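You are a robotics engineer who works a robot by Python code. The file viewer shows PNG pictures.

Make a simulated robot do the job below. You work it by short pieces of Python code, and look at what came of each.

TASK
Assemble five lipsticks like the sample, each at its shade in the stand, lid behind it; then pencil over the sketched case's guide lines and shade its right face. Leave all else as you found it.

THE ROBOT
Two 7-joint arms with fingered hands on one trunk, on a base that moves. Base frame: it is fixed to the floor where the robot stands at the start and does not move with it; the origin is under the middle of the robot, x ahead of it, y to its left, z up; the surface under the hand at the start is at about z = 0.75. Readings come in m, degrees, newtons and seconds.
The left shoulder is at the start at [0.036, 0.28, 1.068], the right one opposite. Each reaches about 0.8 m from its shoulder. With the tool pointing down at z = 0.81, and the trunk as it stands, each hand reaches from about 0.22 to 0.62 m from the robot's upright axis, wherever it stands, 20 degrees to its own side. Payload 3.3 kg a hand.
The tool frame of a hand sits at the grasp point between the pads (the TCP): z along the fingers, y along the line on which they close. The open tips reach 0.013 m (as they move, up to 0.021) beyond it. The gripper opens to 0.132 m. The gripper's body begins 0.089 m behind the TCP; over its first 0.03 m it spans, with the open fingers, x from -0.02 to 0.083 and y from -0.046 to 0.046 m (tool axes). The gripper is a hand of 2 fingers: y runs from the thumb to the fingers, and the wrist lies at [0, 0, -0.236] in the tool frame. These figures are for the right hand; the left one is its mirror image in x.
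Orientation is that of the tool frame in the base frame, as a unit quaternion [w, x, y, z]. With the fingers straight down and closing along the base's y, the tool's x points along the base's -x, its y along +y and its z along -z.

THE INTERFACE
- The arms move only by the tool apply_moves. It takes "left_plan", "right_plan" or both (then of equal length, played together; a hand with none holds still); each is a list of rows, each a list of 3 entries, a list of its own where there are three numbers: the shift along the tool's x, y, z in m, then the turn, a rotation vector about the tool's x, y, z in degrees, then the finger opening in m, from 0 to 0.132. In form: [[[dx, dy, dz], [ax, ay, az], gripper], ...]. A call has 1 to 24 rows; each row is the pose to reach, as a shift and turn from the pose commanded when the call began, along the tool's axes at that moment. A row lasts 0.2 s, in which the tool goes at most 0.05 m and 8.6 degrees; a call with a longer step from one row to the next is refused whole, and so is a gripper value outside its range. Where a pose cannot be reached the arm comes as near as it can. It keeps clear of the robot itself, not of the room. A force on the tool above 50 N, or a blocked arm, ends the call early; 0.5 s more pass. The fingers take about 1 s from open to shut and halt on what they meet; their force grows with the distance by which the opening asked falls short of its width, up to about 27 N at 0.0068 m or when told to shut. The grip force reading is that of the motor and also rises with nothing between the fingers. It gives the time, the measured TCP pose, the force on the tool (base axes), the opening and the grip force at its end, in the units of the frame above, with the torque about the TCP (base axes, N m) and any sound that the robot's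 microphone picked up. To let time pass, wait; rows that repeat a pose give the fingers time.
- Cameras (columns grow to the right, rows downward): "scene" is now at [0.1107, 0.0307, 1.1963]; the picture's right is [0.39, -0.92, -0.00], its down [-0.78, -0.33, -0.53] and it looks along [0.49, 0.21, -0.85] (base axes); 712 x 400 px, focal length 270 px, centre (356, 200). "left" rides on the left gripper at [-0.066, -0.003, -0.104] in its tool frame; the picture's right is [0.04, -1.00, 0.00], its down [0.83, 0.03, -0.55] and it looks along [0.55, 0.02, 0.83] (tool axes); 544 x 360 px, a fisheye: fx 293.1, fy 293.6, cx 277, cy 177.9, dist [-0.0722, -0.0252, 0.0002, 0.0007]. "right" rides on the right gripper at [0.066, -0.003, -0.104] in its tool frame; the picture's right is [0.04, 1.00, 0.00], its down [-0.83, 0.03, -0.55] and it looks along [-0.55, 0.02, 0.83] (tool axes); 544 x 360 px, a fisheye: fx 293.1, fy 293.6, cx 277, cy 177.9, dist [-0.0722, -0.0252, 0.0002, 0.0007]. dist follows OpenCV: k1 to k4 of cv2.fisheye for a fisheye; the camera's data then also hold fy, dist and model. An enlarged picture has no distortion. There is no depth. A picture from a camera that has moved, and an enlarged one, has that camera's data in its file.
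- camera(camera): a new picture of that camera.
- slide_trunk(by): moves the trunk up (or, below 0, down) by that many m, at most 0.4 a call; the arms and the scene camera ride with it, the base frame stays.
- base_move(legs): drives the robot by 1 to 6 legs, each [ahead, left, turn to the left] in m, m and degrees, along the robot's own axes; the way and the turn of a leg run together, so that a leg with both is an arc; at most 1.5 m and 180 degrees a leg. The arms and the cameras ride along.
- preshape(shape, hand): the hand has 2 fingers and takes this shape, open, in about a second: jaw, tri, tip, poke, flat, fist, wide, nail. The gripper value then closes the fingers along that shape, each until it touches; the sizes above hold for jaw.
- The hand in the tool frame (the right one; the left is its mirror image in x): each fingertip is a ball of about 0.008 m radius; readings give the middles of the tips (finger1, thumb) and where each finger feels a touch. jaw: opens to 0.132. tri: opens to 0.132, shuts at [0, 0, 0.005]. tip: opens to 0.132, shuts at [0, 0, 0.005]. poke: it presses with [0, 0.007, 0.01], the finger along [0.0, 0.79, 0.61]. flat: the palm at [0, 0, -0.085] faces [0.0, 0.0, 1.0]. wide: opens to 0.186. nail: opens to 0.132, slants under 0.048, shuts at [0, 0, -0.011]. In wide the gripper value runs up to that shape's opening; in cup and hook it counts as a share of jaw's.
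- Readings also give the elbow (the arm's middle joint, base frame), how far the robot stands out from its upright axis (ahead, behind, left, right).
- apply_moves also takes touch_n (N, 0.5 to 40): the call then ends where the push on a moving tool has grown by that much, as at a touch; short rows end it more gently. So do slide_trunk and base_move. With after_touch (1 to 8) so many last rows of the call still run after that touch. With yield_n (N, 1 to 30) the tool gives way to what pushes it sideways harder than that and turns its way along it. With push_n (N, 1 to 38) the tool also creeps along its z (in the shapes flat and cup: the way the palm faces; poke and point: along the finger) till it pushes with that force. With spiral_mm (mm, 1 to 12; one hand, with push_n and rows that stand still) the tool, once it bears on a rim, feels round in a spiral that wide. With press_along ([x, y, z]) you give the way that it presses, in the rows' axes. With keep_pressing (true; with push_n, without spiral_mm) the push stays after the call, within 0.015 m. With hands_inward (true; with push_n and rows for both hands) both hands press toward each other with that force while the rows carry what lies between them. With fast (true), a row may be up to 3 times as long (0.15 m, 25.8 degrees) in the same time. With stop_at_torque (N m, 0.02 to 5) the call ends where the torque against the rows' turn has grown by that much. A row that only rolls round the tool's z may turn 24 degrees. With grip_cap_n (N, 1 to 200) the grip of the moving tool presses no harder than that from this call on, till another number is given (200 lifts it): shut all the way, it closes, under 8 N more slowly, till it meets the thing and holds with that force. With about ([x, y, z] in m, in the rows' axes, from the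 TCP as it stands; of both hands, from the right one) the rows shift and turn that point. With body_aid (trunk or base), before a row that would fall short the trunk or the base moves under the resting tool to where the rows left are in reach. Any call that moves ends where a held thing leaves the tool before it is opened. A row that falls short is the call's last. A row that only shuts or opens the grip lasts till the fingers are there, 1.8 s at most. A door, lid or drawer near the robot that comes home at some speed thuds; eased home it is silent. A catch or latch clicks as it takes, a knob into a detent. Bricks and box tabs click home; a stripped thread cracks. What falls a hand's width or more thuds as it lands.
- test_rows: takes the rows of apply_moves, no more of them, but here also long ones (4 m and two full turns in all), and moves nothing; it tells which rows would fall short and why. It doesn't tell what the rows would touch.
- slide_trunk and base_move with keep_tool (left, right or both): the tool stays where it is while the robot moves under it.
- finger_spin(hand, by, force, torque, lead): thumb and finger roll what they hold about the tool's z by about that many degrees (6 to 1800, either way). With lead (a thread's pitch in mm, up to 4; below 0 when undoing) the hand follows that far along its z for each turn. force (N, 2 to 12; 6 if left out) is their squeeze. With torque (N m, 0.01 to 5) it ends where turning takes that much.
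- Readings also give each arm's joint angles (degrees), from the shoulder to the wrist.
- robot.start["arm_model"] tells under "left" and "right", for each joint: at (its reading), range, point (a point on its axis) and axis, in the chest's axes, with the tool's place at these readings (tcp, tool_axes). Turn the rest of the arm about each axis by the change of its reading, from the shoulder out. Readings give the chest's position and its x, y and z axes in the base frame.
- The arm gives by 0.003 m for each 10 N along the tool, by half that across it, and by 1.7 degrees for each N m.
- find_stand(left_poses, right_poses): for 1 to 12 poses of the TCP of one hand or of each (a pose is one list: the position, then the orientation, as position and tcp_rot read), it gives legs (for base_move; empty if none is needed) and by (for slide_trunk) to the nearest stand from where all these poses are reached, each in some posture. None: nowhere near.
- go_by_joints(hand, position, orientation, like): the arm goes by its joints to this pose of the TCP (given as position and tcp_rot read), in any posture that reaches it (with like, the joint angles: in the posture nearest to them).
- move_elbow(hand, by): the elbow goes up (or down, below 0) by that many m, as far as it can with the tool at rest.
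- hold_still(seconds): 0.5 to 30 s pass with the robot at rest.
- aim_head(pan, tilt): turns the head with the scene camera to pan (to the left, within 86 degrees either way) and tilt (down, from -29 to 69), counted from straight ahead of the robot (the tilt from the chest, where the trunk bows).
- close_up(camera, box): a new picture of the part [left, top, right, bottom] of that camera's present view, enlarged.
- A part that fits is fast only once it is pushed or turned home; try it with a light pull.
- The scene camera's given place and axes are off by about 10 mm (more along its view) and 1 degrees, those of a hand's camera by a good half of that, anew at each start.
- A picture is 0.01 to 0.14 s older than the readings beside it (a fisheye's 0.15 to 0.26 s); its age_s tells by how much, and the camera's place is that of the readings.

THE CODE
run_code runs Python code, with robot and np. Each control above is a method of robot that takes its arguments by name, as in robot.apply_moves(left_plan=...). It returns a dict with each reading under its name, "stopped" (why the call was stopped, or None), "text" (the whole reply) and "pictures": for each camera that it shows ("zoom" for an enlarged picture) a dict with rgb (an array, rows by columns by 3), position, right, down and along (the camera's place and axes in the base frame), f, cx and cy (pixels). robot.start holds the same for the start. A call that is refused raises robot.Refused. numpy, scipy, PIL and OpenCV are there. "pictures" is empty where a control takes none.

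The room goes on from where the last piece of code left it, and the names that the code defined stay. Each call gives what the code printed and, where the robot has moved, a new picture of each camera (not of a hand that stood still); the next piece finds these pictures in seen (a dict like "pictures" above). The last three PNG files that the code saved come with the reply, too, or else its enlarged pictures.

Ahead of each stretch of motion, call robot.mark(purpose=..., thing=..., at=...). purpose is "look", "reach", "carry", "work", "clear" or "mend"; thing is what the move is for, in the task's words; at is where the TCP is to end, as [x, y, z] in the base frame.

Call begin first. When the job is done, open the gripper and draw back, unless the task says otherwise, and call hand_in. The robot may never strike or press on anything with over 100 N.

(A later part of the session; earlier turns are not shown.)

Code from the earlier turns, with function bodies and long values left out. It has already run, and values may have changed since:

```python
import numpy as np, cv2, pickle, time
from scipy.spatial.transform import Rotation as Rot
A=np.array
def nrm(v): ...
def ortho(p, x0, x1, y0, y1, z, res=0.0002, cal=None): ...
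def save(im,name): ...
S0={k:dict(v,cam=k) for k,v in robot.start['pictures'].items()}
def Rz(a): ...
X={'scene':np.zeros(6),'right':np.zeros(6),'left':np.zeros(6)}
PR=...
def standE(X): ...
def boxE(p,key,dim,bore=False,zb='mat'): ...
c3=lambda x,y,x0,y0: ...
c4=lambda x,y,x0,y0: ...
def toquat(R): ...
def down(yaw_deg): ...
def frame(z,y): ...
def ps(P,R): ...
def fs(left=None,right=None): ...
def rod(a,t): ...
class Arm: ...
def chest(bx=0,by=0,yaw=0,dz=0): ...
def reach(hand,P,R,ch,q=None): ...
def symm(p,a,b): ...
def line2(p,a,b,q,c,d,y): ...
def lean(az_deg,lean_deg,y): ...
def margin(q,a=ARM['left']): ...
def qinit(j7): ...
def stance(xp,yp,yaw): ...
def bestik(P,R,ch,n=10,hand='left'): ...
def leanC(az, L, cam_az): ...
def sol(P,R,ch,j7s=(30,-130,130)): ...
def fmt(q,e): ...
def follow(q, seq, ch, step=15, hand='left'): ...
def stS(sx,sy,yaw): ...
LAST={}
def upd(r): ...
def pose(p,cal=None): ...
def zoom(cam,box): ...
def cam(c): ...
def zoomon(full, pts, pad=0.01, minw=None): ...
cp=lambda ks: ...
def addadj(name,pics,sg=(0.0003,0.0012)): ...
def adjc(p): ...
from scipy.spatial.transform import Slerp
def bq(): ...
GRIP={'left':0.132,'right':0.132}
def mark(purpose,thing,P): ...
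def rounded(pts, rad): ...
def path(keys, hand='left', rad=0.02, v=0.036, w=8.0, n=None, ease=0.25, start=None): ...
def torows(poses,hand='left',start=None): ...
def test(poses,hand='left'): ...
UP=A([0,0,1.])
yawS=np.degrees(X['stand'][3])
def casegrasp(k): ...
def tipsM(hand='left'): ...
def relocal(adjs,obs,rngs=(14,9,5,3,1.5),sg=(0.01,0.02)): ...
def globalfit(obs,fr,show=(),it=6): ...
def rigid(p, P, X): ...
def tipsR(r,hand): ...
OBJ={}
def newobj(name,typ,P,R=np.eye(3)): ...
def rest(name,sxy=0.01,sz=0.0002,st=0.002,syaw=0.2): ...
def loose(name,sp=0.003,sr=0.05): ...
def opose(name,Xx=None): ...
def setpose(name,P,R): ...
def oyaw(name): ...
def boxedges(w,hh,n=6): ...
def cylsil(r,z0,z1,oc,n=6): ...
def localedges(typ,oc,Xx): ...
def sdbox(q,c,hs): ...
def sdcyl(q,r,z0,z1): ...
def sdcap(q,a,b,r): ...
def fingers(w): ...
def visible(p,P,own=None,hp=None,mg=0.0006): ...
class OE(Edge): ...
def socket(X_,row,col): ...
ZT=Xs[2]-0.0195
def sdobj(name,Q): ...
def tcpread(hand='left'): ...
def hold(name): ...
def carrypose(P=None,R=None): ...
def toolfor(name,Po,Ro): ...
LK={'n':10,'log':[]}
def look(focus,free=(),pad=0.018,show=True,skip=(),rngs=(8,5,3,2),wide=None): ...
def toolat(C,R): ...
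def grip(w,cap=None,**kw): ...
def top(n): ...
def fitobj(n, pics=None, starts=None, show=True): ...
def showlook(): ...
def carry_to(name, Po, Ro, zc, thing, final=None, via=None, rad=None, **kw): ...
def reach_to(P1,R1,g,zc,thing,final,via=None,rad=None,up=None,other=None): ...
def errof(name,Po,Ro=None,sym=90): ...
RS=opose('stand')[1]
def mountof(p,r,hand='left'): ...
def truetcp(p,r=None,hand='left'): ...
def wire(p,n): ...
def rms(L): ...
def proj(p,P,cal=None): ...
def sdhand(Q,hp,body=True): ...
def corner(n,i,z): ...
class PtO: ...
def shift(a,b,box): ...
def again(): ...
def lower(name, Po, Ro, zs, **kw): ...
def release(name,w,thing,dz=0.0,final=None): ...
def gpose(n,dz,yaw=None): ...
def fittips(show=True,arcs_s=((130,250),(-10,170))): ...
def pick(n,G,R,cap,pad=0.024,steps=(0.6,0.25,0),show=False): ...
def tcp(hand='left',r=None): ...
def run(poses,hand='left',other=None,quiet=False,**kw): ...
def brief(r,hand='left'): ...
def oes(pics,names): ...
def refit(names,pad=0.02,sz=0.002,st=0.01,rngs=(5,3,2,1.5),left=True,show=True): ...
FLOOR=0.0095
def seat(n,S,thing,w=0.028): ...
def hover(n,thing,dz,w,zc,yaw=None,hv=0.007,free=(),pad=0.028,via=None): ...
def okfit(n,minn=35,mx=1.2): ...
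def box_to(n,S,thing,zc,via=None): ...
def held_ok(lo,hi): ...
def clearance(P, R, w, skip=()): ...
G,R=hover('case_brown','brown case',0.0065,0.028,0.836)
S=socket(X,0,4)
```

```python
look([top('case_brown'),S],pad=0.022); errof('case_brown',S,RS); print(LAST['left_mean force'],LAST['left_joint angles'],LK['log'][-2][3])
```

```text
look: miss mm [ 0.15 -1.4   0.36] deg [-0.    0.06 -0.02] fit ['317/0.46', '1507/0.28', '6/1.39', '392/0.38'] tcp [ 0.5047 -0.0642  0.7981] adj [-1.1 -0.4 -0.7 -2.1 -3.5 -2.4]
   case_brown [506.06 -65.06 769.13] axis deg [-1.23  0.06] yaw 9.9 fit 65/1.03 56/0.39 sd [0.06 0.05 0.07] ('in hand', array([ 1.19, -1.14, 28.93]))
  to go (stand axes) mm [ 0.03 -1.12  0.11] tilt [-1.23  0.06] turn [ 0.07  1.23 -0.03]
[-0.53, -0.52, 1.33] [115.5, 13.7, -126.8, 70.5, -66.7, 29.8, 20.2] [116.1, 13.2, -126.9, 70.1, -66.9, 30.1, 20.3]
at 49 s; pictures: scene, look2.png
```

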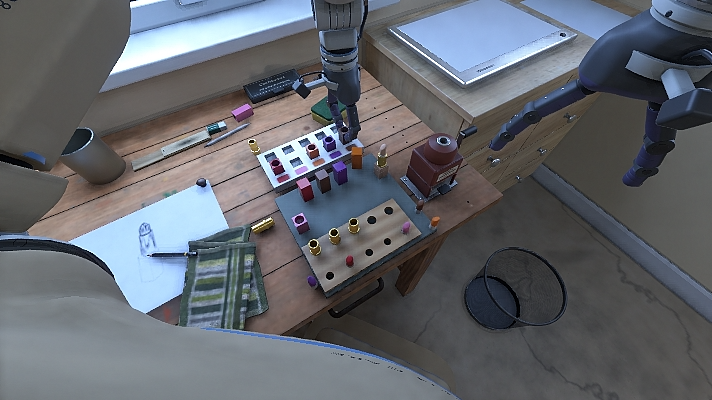

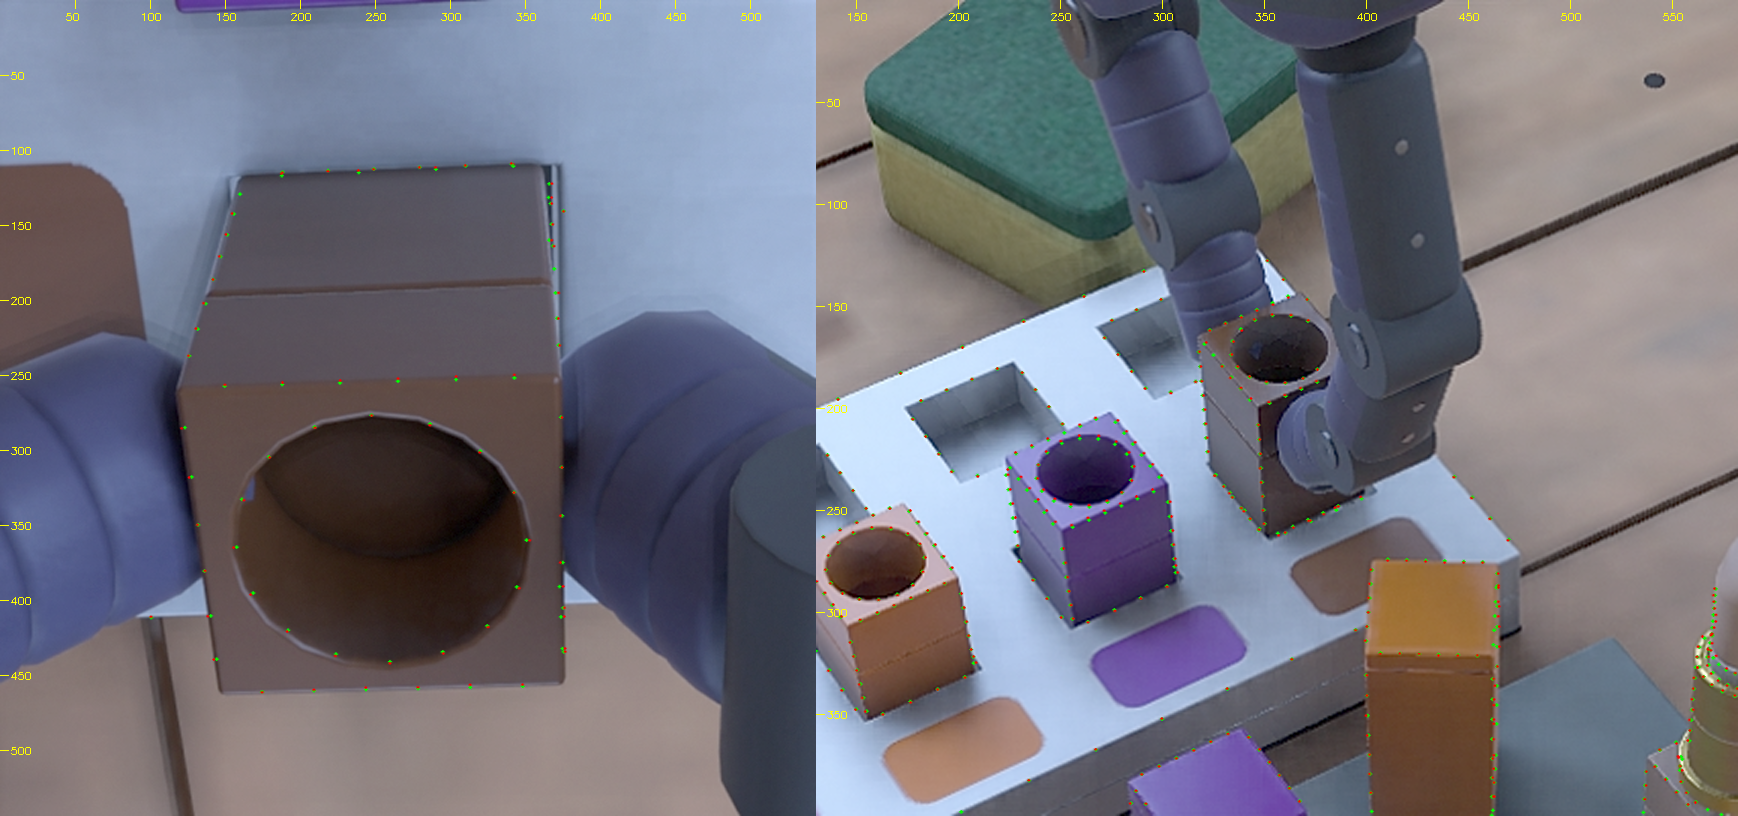

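```python
def nudge(n,Po,Ro,z,gain=1.0,rows=2,rot=True):
    # bring the part's foot to z over Po, in a few slow rows
    P0,R0_=tcp(); Pn,Rn=opose(n); T=A(Po)+UP*z; T[:2]=Pn[:2]+gain*(T[:2]-Pn[:2])
    P1,R1=toolfor(n,T,Ro if rot else Rn); sl=Slerp([0,1],Rot.from_matrix([R0_,R1]))
    r=run([(P0+(P1-P0)*t,sl(t).as_matrix(),GRIP['left']) for t in np.arange(1,rows+1)/rows]); carrypose(); return r
mark('mend','brown case',toolfor('case_brown',S-UP*FLOOR,RS)[0])
nudge('case_brown',S,RS,0.0012,gain=0.9,rot=False)
look([top('case_brown'),S],pad=0.022,show=False); errof('case_brown',S,RS); print(LAST['left_joint angles'])
```

```text
t 49.8 P [ 0.5049 -0.0652  0.7994] F [-0.4, 0.2, -0.7] mean None w 0.0171 gf 9.6 touch 2 | stopped: None []
look: miss mm [ 0.03  0.53 -0.59] deg [ 0.15  0.03 -0.02] fit ['319/0.44', '1500/0.27', '5/0.25', '380/0.38'] tcp [ 0.5049 -0.0646  0.7988] adj [-1.6 -0.5  0.5 -1.4 -4.3 -1.9]
   case_brown [506.38 -64.86 769.71] axis deg [-1.76 -1.28] yaw 9.8 fit 68/1.02 57/0.38 sd [0.06 0.05 0.07] ('in hand', array([ 0.62, -1.35, 29.08]))
  to go (stand axes) mm [-0.32 -1.27 -0.46] tilt [-1.76 -1.28] turn [-1.28  1.76  0.04]
[115.6, 13.6, -126.8, 70.3, -66.8, 30.0, 20.1]
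at 50 s; pictures: scene, 275_zoom.png, 276_zoom.png, 277_zoom.png
```

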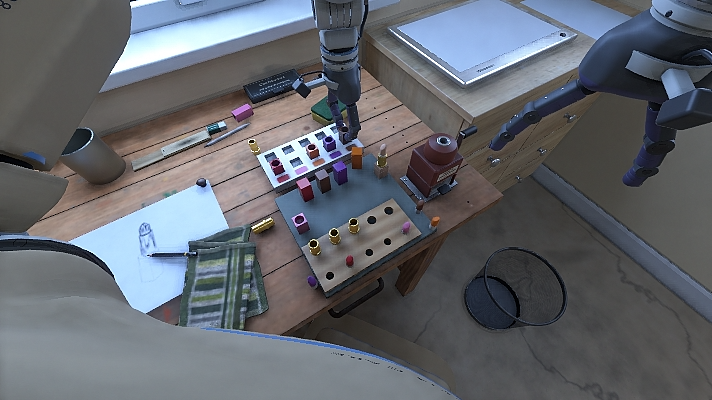

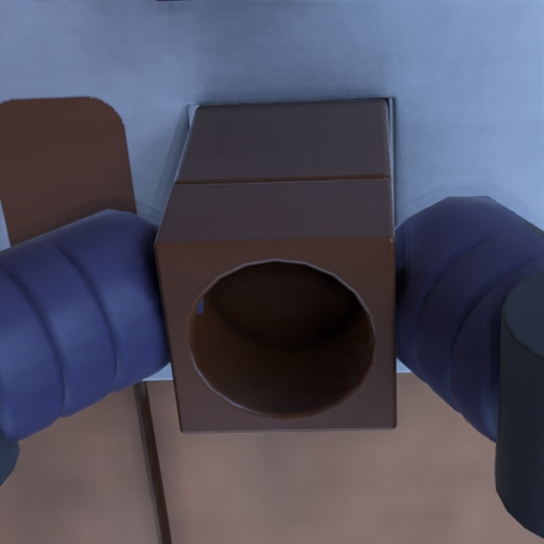

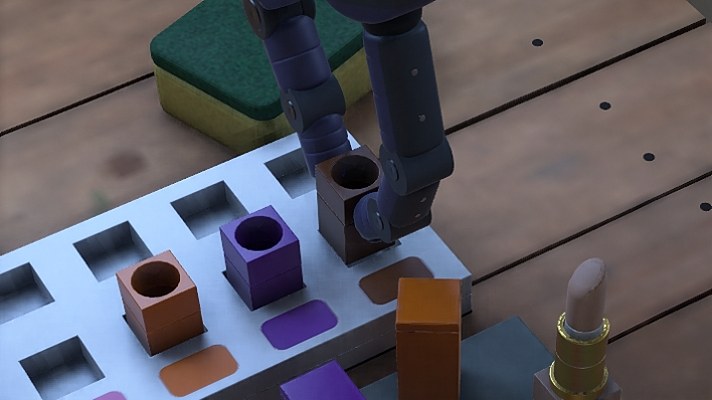

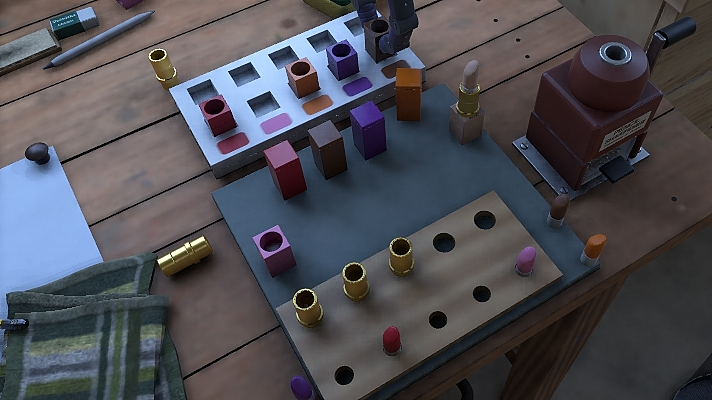

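```python
P0,R0_=tcp(); P1,R1=toolfor('case_brown',S+UP*0.0018,RS)
r=run([(P0+UP*0.0015,R0_,0.0),((P0+P1)/2+UP*0.001,Slerp([0,1],Rot.from_matrix([R0_,R1]))(0.5).as_matrix(),0.0),(P1+UP*0.0003,R1,0.0),(P1,R1,0.0)]); carrypose()
look([top('case_brown'),S],pad=0.022,show=True); errof('case_brown',S,RS); print(LAST['left_joint angles'])
```

```text
t 51.7 P [ 0.5057 -0.0653  0.8001] F [-0.8, 0.5, 0.4] mean None w 0.0171 gf 10.1 touch 2 | stopped: None []
look: miss mm [ 0.25 -0.38 -0.56] deg [-0.16 -0.3  -0.06] fit ['332/0.45', '1502/0.27', '4/0.97', '379/0.36'] tcp [ 0.506  -0.0657  0.7996] adj [-1.9 -0.1 -0.4 -0.4 -4.8 -1.7]
   case_brown [506.56 -66.84 770.46] axis deg [-0.07  0.5 ] yaw 10.0 fit 69/0.86 56/0.37 sd [0.05 0.05 0.06] ('in hand', array([ 0.82, -1.19, 29.12]))
  to go (stand axes) mm [-0.16  0.72 -1.21] tilt [-0.07  0.5 ] turn [ 0.5   0.07 -0.18]
[115.3, 14.9, -126.3, 70.0, -66.0, 30.8, 19.1]
at 52 s; pictures: scene, look1.png
```

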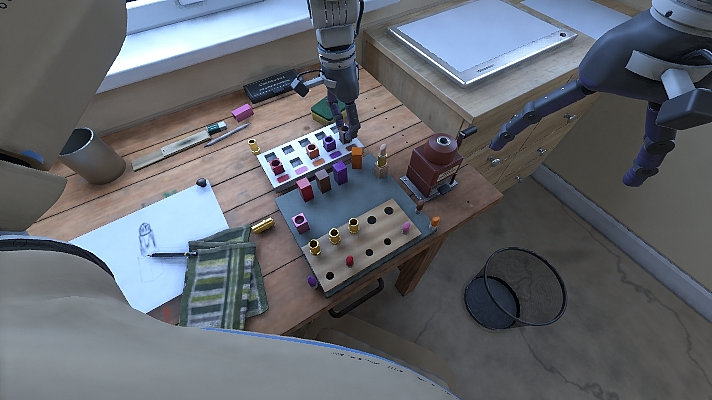

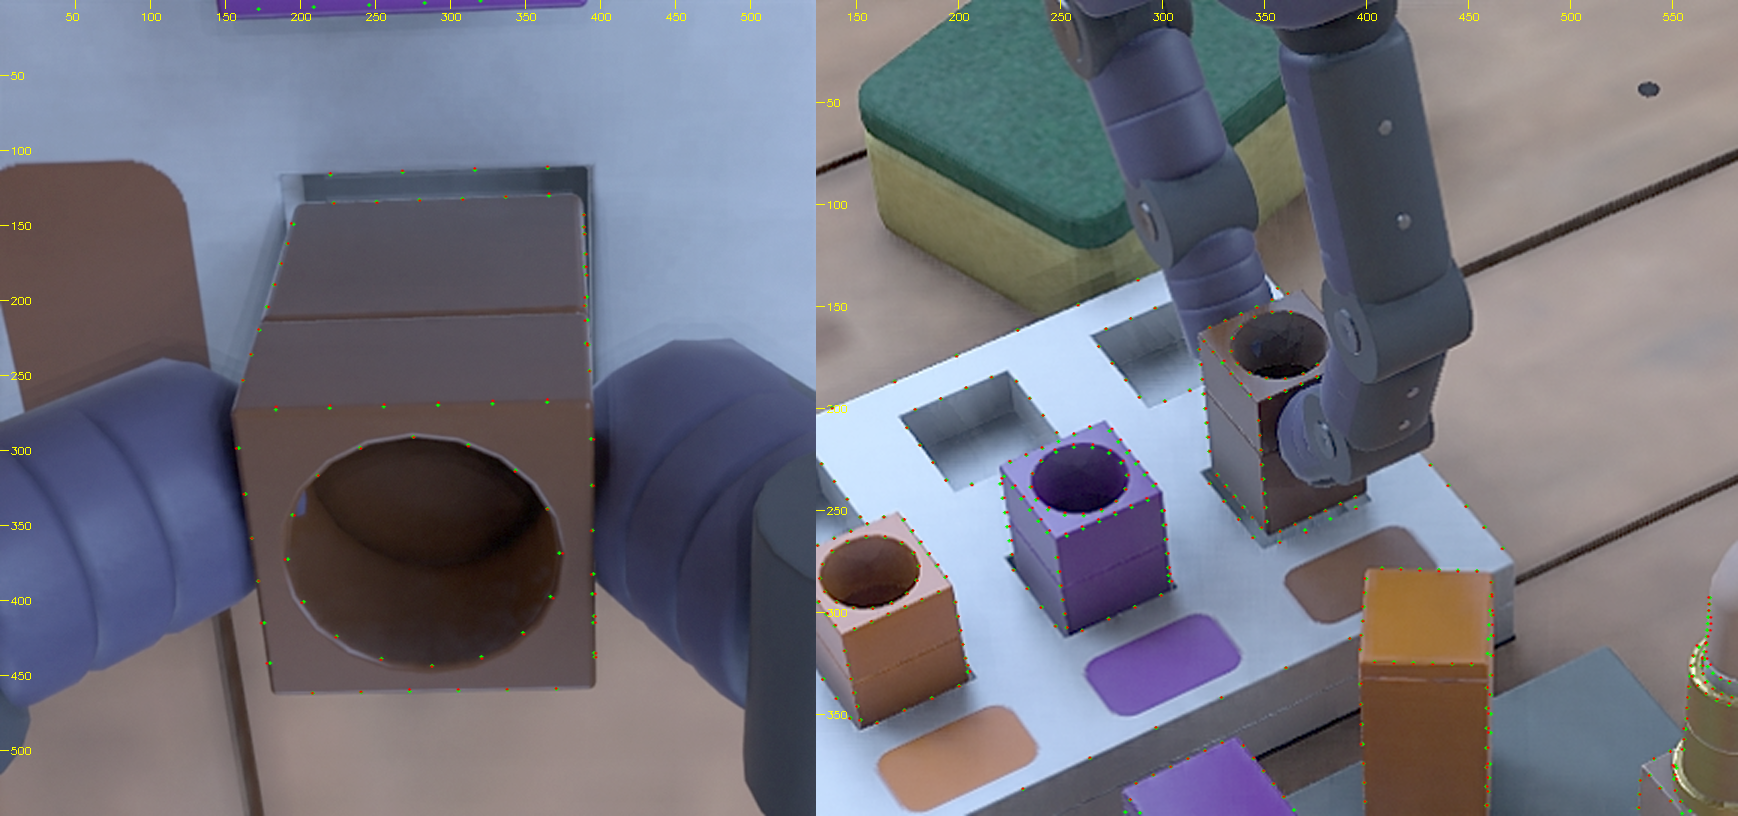

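```python
def seat(n,S,thing,w=0.028,gain=0.65):
    Pn=opose(n)[0]; z0=(Pn[2]-S[2])*1000; T=S.copy(); T[:2]=Pn[:2]+gain*(S[:2]-Pn[:2])
    zs=[z for z in ([z0-(z0-0.7)*0.5,0.7] if z0>1.5 else [max(z0-0.5,0.3)])]+[-1.0,-3.5,-6.5,-8.6,-9.6]
    r=lower(n,T,RS,A(zs)*1e-3,touch_n=4)
    if r['stopped'] and opose(n)[0][2]-S[2]>-0.006: print('NOT IN'); return False
    release(n,w,thing,final=(S-UP*FLOOR,RS)); NEW.append(n); return True
NEW=['case_orange','case_purple','case_red']
def tidy():
    # fix the places of things just set down, from the last look's scene picture
    if NEW:
        pics,of=refit(list(NEW),sz=0.0001,st=0.002,left=False,show=False,rngs=(4,3,2,1.5))
        for n in list(NEW):
            if sum(o.ok.sum() for o in of if o.obj==n)>=35: NEW.remove(n)
            rest(n)
mark('carry','brown case',toolfor('case_brown',S-UP*FLOOR,RS)[0])
assert seat('case_brown',S,'brown case',w=0.027,gain=0.5)
G,R=hover('case_pink','pink case',0.0065,0.027,0.836); tidy()
```

```text
t 53.9 P [ 0.5059 -0.0656  0.7888] F [0.4, 0.3, 0.8] mean None w 0.0171 gf 10.7 touch 2 | stopped: None []
  foot z over rim -9.60 mm
t 55.0 P [ 0.5059 -0.0656  0.7888] F [-0.3, 0.2, 0.6] mean [0.02, 0.18, 0.76] w 0.0258 gf 0.0 touch 0 | stopped: None []
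t 57.7 P [0.3374 0.0812 0.7937] F [0.3, -0.6, 0.0] mean None w 0.0262 gf 0.1 touch 0 | stopped: None []
look: miss mm [0.41 0.59 2.45] deg [-0.04  0.58  0.17] fit ['800/0.34', '1220/0.26', '0/0.00', '347/0.56'] tcp [0.3378 0.0818 0.7961] adj [-1.1 -2.4 -0.1  0.9 -2.4 -2. ]
   case_pink [337.6   81.27 757.54] axis deg [-0.07 -0.03] yaw 9.7 fit 67/0.81 29/0.39 sd [0.06 0.04 0.09] 
  to go [0.4  0.41 9.19]
   case_orange [492.7   12.49 759.76] axis [-0.01 -0.03] yaw 9.3 n 53 med 0.27 sd [0.13 0.07 0.1 ]
   case_purple [500.06 -27.31 759.76] axis [-0.   -0.02] yaw 9.4 n 58 med 0.22 sd [0.13 0.07 0.1 ]
   case_red [478.1  91.6 759.7] axis [0. 0.] yaw 9.9 n 0 med 0.00 sd [2.  2.  0.1]
   case_brown [505.92 -66.83 759.75] axis [ 0.   -0.02] yaw 9.5 n 58 med 0.23 sd [0.13 0.07 0.1 ]
at 58 s; pictures: scene, left, look2.png
```

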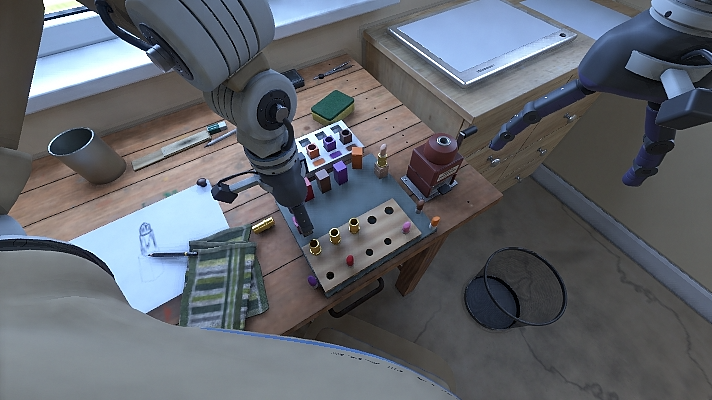

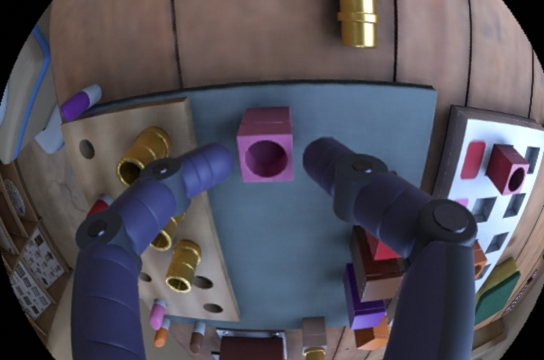

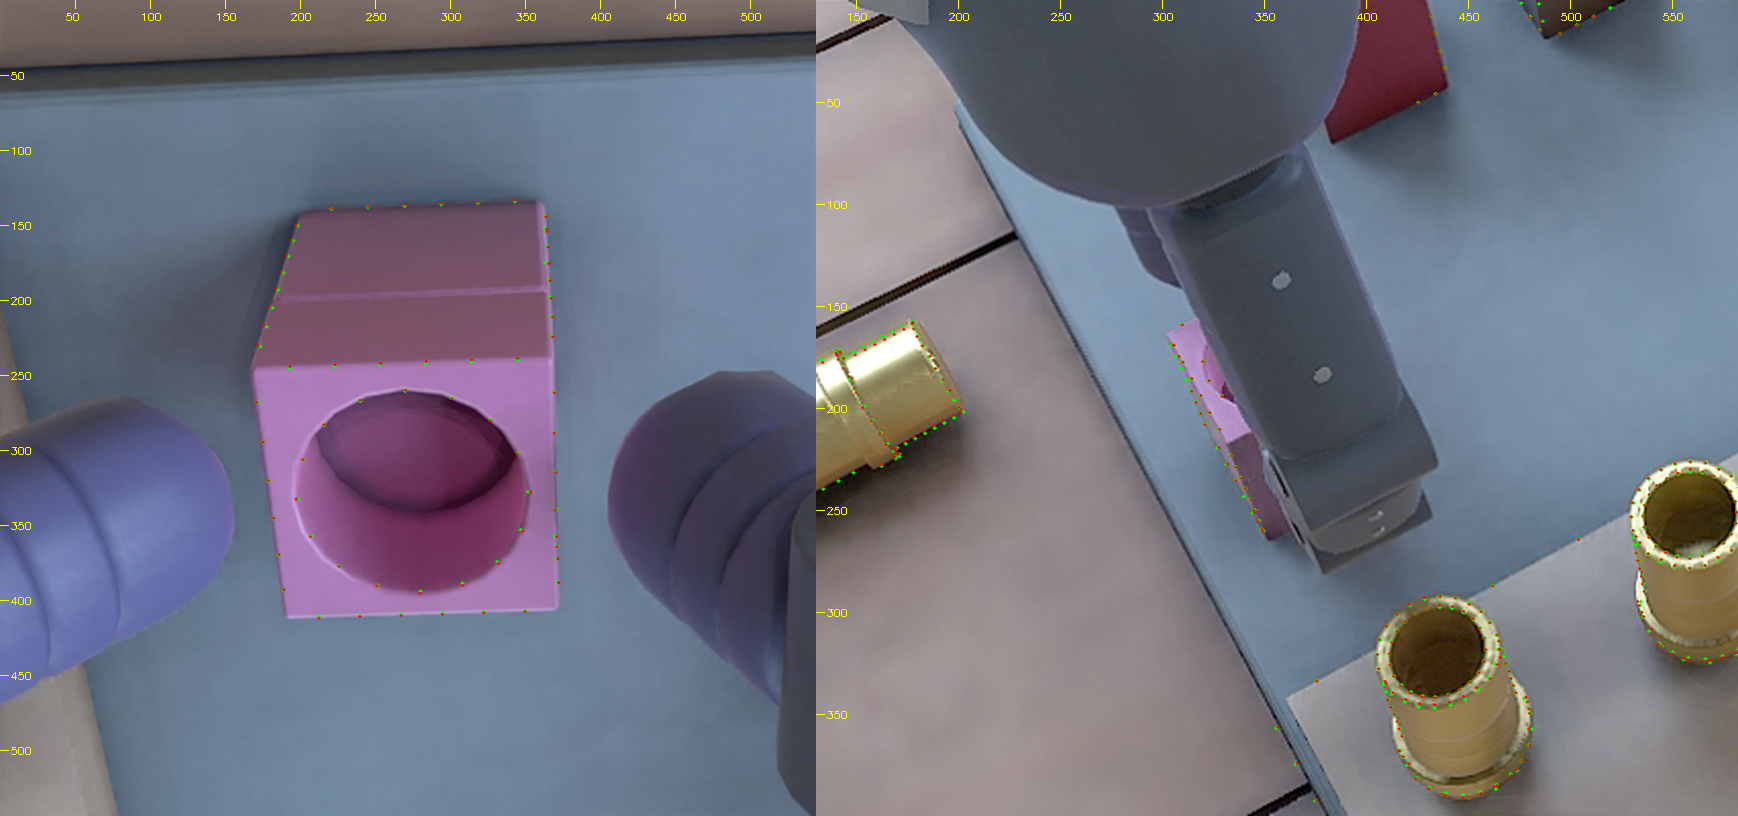

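```python
def carry_to(name,Po,Ro,zc,thing,final=None,via=None,rad=None,slow=(0.003,0.0014,0.0005,0),**kw):
    P0,R0_=tcp(); P1,R1=toolfor(name,Po,Ro)
    mark('carry',thing,P1 if final is None else toolfor(name,final,Ro)[0])
    keys=[([P0[0],P0[1],zc],R0_,None)]+(via or [])+[([P1[0],P1[1],zc],R1,None),(P1+UP*(slow[0]+0.003),R1,None)]
    up=zc-P0[2]; dn=zc-P1[2]
    rad=rad or [(min(0.02,up*0.4),0.025)]+[0.04]*len(via or [])+[(0.025,min(0.015,dn*0.35))]
    r=run(path(keys,rad=rad,v=0.03)+[(P1+UP*z,R1,GRIP['left']) for z in slow],**kw); carrypose(); return r
assert okfit('case_pink')
pick('case_pink',G,R,10)
S=socket(X,0,1); print(box_to('case_pink',S,'pink case',0.843)); print(LAST['left_joint angles'])
```

```text
t 60.0 P [0.3373 0.0813 0.7869] F [0.9, -0.4, -0.5] mean None w 0.0188 gf 10.2 touch 2 | stopped: None []
look: miss mm [-0.57 -0.32 -0.32] deg [ 0.11 -0.44  0.02] fit ['729/0.35', '1223/0.24', '0/0.00', '344/0.54'] tcp [0.3368 0.081  0.7866] adj [-1.1 -0.5 -0.6  1.8 -1.4 -2.1]
   case_pink [338.12  81.28 758.19] axis deg [-0.56  0.22] yaw 9.4 fit 64/0.85 27/0.45 sd [0.08 0.05 0.1 ] ('in hand', array([-0.04, -1.15, 28.43]))
  grasp miss mm [0.22 0.62 0.32]
t 62.9 P [0.4847 0.0516 0.8017] F [0.1, 0.2, 0.6] mean None w 0.0183 gf 10.1 touch 2 | stopped: None []
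look: miss mm [-0.83 -0.45 -1.48] deg [-0.31  0.02 -0.1 ] fit ['638/0.27', '1482/0.25', '19/0.34', '614/0.30'] tcp [0.4839 0.0512 0.8002] adj [-1.  -0.4 -2.8  1.4 -2.7 -1.5]
   case_pink [484.95  51.58 772.22] axis deg [-0.47  0.18] yaw 10.2 fit 65/0.64 42/0.23 sd [0.07 0.05 0.07] ('in hand', array([-0.18, -1.21, 27.97]))
  to go (stand axes) mm [ 0.87  0.32 -2.98] tilt [-0.47  0.18] turn [ 0.18  0.47 -0.36]
True
[123.0, 37.4, -124.5, 106.6, -68.0, 17.1, 29.7]
at 63 s; pictures: scene, left, look1.png
```

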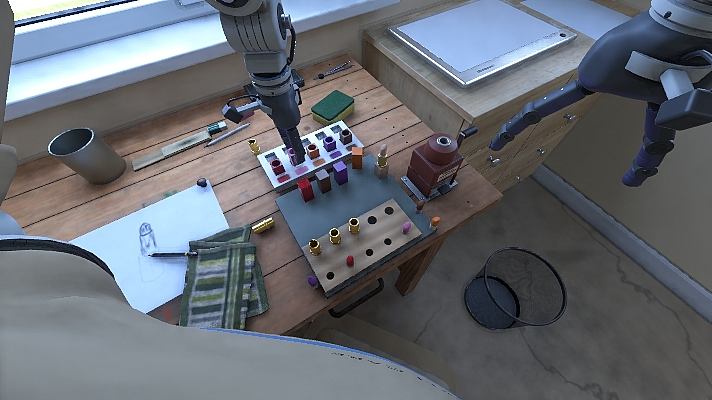

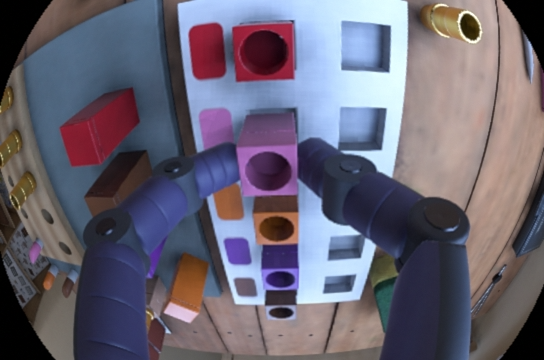

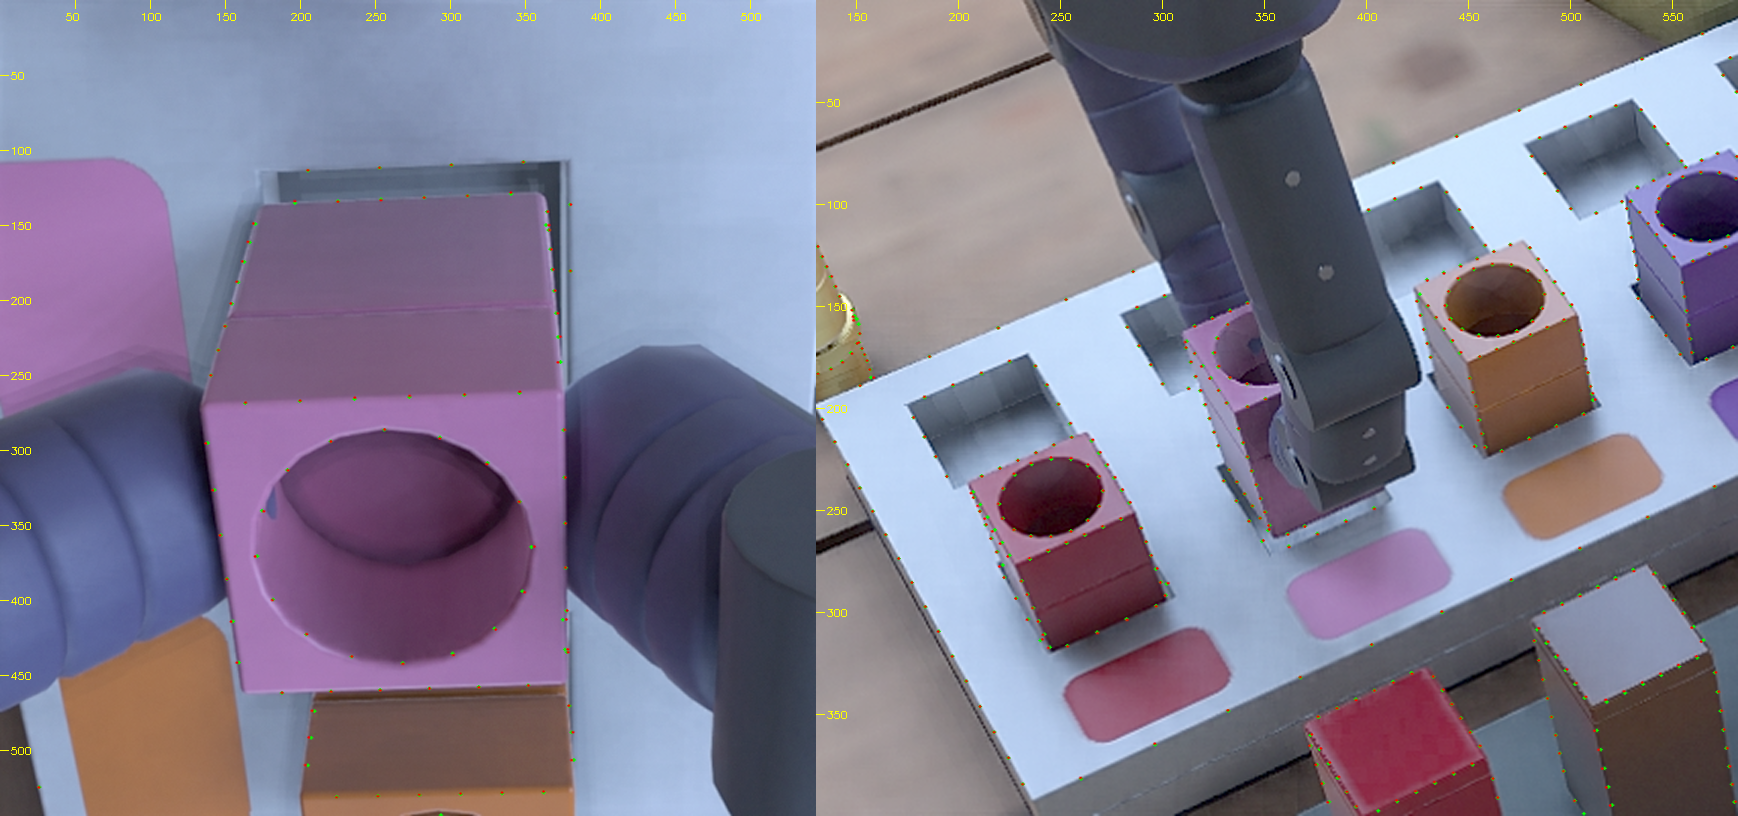

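```python
tidy()
nudge('case_pink',S,RS,0.0012,gain=1.0,rows=3,rot=False)
look([top('case_pink'),S],pad=0.022,show=False); errof('case_pink',S,RS); print(LAST['left_joint angles'])
assert np.abs(RS.T@(opose('case_pink')[0]-S))[:2].max()<0.0012
assert seat('case_pink',S,'pink case',w=0.028,gain=0.5)
print(opose('lid_pink'),LAST['left_joint angles'],LAST['chest position'],LAST['chest axes'])
```

```text
case_red [478.17  91.69 759.73] axis [ 0.01 -0.01] yaw 9.8 n 57 med 0.37 sd [0.13 0.06 0.1 ]
t 64.2 P [0.4847 0.0517 0.7984] F [0.5, -0.5, -0.2] mean None w 0.0183 gf 9.8 touch 2 | stopped: None []
look: miss mm [ 1.13 -0.37 -0.77] deg [ 0.01  0.01 -0.01] fit ['611/0.28', '1479/0.23', '23/0.34', '618/0.28'] tcp [0.4858 0.0513 0.7977] adj [-1.1 -0.6 -0.8  0.5 -3.  -1.8]
   case_pink [486.77  51.65 769.7 ] axis deg [-0.2   0.17] yaw 10.5 fit 65/0.69 42/0.21 sd [0.07 0.05 0.07] ('in hand', array([-0.16, -1.1 , 27.95]))
  to go (stand axes) mm [-0.93  0.57 -0.45] tilt [-0.2   0.17] turn [ 0.17  0.2  -0.67]
[122.6, 37.4, -124.7, 106.1, -67.8, 16.9, 29.2]
t 66.1 P [0.4854 0.0514 0.7876] F [-0.3, 0.2, 0.0] mean None w 0.0183 gf 10.4 touch 2 | stopped: None []
  foot z over rim -9.60 mm
t 67.3 P [0.4854 0.0514 0.7876] F [-0.1, -0.5, 0.0] mean [-0.05, -0.15, -0.27] w 0.0284 gf 0.1 touch 0 | stopped: None []
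(array([0.6908, 0.1542, 0.7611]), array([[ 0.9342, -0.0015,  0.3568],
       [ 0.3568,  0.002 , -0.9342],
       [ 0.0007,  1.    ,  0.0024]])) [121.2, 37.5, -125.0, 105.7, -67.0, 16.3, 28.4] [0.0048, 0.1018, 1.0674] [[0.7162, -0.6932, -0.0809], [0.6954, 0.7186, -0.0011], [0.0589, -0.0555, 0.9967]]
at 67 s; pictures: scene, left, 322_zoom.png, 323_zoom.png, 324_zoom.png
```

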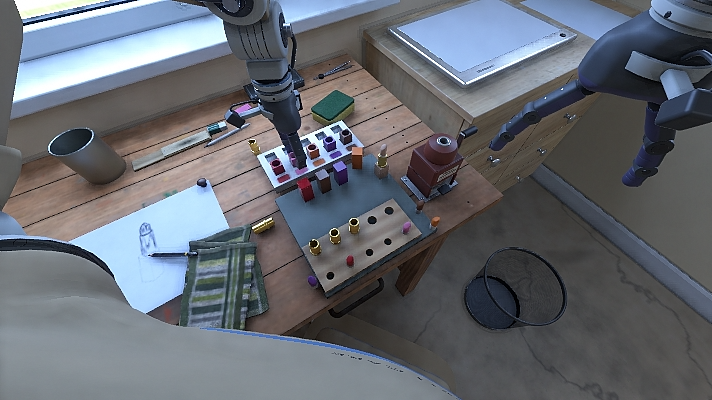

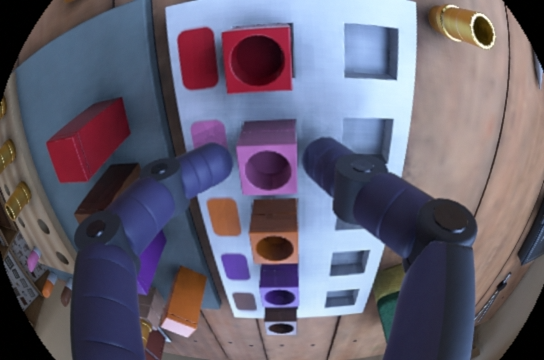

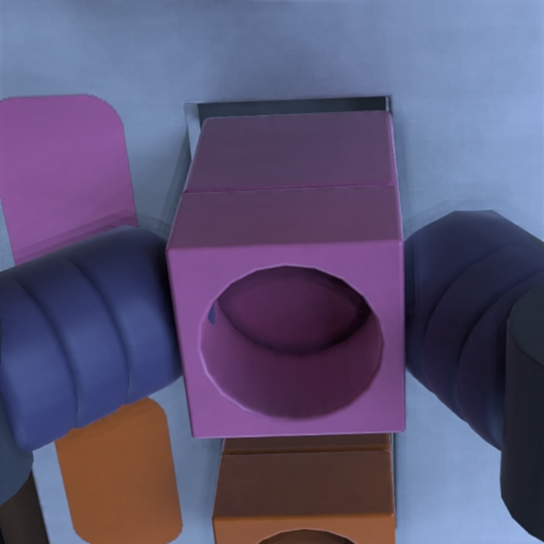

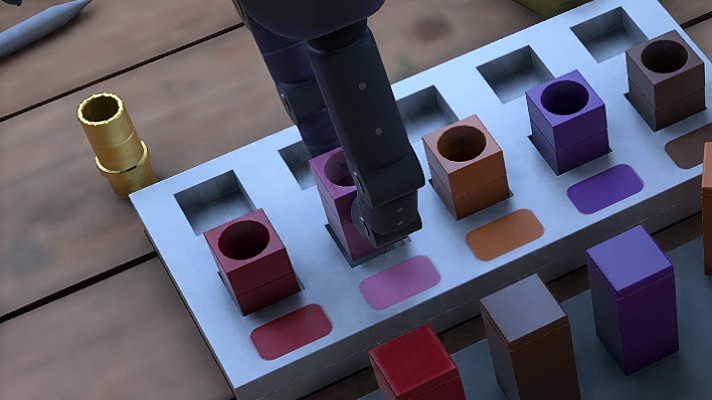

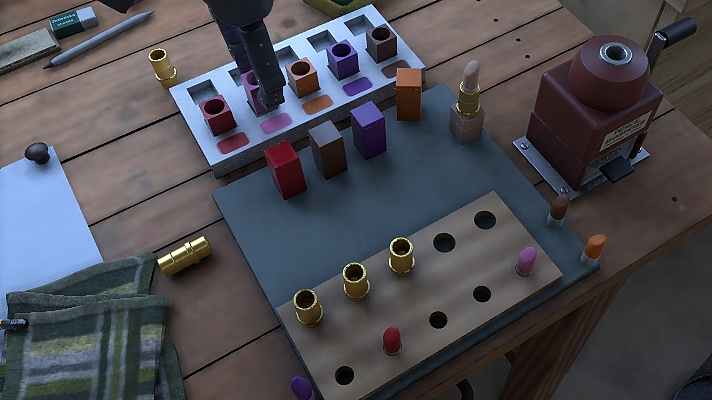

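```python
Pl,Rl=opose('lid_pink'); u=nrm(Rl[:,2]*[1,1,0]); lidaz=np.degrees(np.arctan2(-u[1],-u[0])); print(lidaz)
ZL=ZT+0.01025
def slerpR(Ra,Rb,t): return Slerp([0,1],Rot.from_matrix([Ra,Rb]))(t).as_matrix()
def lidplan(L1,spot,D,L2):
    C=A([*(Pl+u*0.031)[:2],ZL+0.001]); Rp=leanC(lidaz,L1,lidaz); Gp=toolat(C,Rp); phi=lidaz-180+D
    Cs=A([*spot,ZL+0.001]); Rs_=Rz(np.radians(D))@Rp; u2=Rz(np.radians(D))@u
    R2=leanC(phi,L2,phi-180); C2=Cs+u2*0.0065
    Rf=leanC(yawS+90,90-L2,yawS+90); Cf=socket(X,1,1)+UP*(0.0375-FLOOR)
    P0,R0_=tcp()
    seq=[(P0+UP*0.03,R0_),(Gp+UP*0.04,Rp),(Gp,Rp),(Gp+UP*0.025,Rp),((Gp+Cs)/2+UP*0.03,Rz(np.radians(D/2))@Rp),(toolat(Cs,Rs_)+UP*0.015,Rs_),(toolat(Cs,Rs_),Rs_)]
    seq+=[(toolat(Cs+u2*0.0065*t,slerpR(Rs_,R2,t)),slerpR(Rs_,R2,t)) for t in (0.33,0.66,1)]
    G2=toolat(C2,R2); Gf=toolat(Cf,Rf)
    seq+=[(G2+UP*0.04,R2)]+[(G2+(Gf-G2)*t*[1,1,0]+UP*(0.04+0.045*min(1,t*2)),slerpR(R2,Rf,t)) for t in (0.2,0.4,0.6,0.8,1)]+[(Gf,Rf)]
    return [(P,R,0.028) for P,R in seq]
for a in [(12,(0.58,0.22),-130,45),(12,(0.58,0.22),-140,50),(14,(0.59,0.24),-130,52),(14,(0.57,0.2),-145,45),(12,(0.6,0.26),-125,55)]:
    print(a,test(lidplan(*a)).split('\nleft fingertips')[0])
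pl=lidplan(12,(0.58,0.22),-130,45); print(clearance(*pl[-1][:2],0.027,['lid_pink']))
look([top('case_pink')],show=False,wait=False)
pz=zoomon(LK['FS'],[[0.55,0.3,0.75],[0.55,0.1,0.75],[0.72,0.1,0.75],[0.72,0.3,0.75]],0.01)
save(np.hstack([ortho(S0['scene'],0.48,0.78,0.05,0.35,ZT,0.0005),ortho(pz,0.48,0.78,0.05,0.35,ZT,0.0005)]),'a.png')
```

```text
110.9062982396335
(12, (0.58, 0.22), -130, 45) left hand would fall short: row 11, 12 (row 11: joint 4 at its end (1 is at the shoulder); short by 0.018 m and 0.0 degrees; another posture of the arm reaches the last pose; with body_aid the robot looks for a place from which the rows are in reach)
(12, (0.58, 0.22), -140, 50) every row is in reach
(14, (0.59, 0.24), -130, 52) left hand would fall short: row 11, 12, 13, 14, 15 (row 11: joint 4 at its end (1 is at the shoulder); short by 0.004 m and 0.0 degrees; another posture of the arm reaches the last pose; with body_aid the robot looks for a place from which the rows are in reach)
(14, (0.57, 0.2), -145, 45) every row is in reach
(12, (0.6, 0.26), -125, 55) left hand would fall short: row 10, 12, 13, 14, 15, 16 (row 10: joint 7 at its end (1 is at the shoulder); short by 0.001 m and 4.0 degrees; another posture of the arm reaches the last pose; with body_aid the robot looks for a place from which the rows are in reach)
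[('case_pink', 1.7), ('case_red', 15.4), ('stand', 18.9)]
look: miss mm [-0.57  0.71  0.8 ] deg [0.04 0.36 0.16] fit ['631/0.27', '1502/0.24', '47/0.71', '636/0.29'] tcp [0.4848 0.0521 0.7884] adj [-3.  -1.  -0.5  2.4 -1.6 -3. ]
at 67 s; pictures: scene, a.png
```

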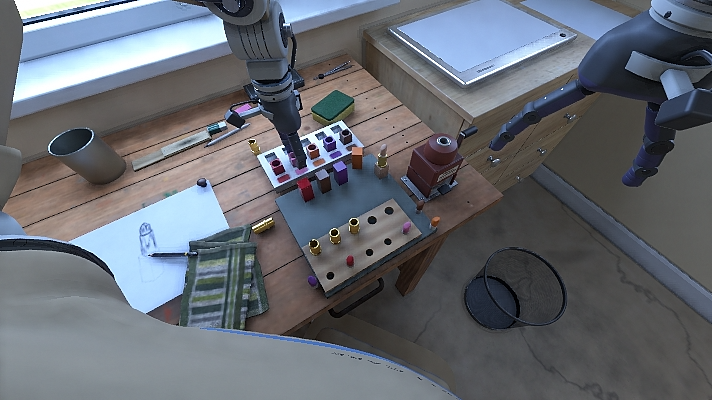

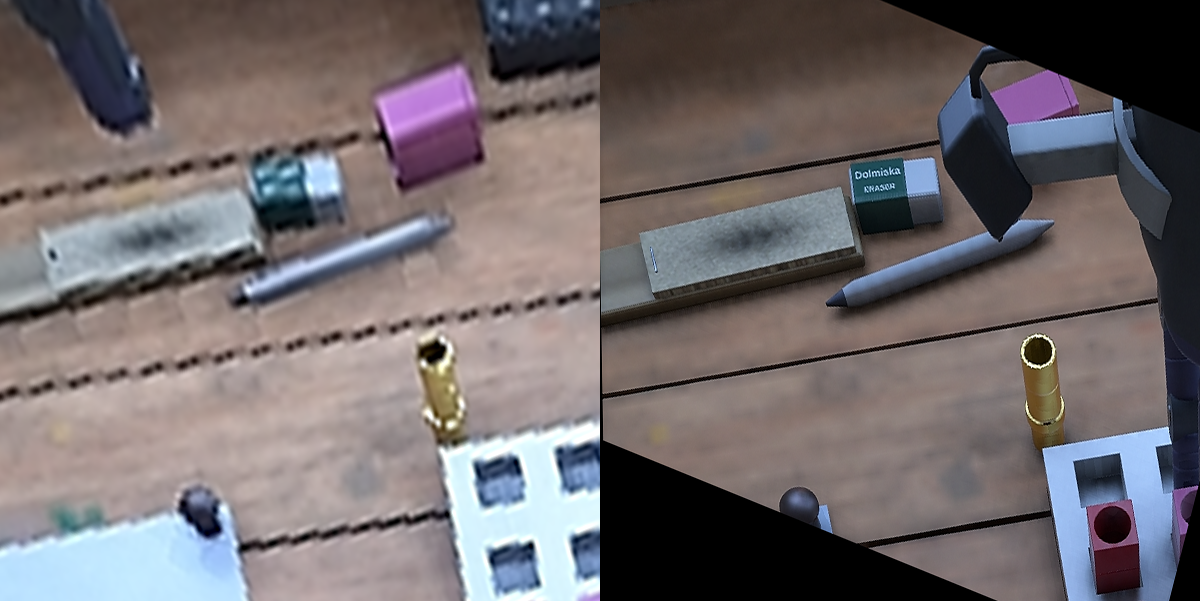

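```python
tidy()
def lidgrasp1():
    Pl,Rl=opose('lid_pink'); u=nrm(Rl[:,2]*[1,1,0]); az=np.degrees(np.arctan2(-u[1],-u[0]))
    R=leanC(az,12,az); return toolat([*(Pl+u*0.032)[:2],ZL+0.0015],R),R
G,R=lidgrasp1(); P0,R0_=tcp(); mark('reach','pink lid',G)
pl=path([(P0+UP*0.04,R0_,None),(G-R[:,2]*0.06,R,0.03),(G-R[:,2]*0.012,R,0.03)],rad=[(0.02,0.04),(0.05,0.025)])
r=run(pl)
rest('lid_pink',sz=0.0005,st=0.01); PR['o_lid_pink'][1][5]=0.1
look([top('lid_pink'),opose('lid_pink')[0]],free=['lid_pink'],pad=0.035,wide=[20,10,480,340])
G,R=lidgrasp1(); print('to go',(R.T@(G-tcp()[0])*1000).round(2),LAST['left_joint angles'])
```

```text
case_pink [485.65  52.56 759.75] axis [ 0.   -0.05] yaw 9.7 n 30 med 0.18 sd [0.14 0.07 0.1 ]
t 70.7 P [0.7008 0.1275 0.7773] F [0.2, -0.2, -0.1] mean None w 0.0303 gf 0.0 touch 0 | stopped: None []
look: miss mm [-0.27 -1.68 -0.93] deg [ 0.14 -0.32 -0.51] fit ['430/0.33', '1561/0.24', '0/0.00', '56/0.38'] tcp [0.7005 0.1258 0.7764] adj [-1.6 -2.4 -0.6  1.8 -0.9 -3.7]
   lid_pink [690.9  154.02 760.59] axis deg [ 21.81 -52.98] yaw 22.4 fit 46/0.41 40/0.34 sd [0.16 0.07 0.12] 
to go [-1.   -1.63 10.83] [112.8, 48.8, -127.5, 58.7, -62.9, 25.0, -11.7]
at 71 s; pictures: scene, left, look1.png
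```

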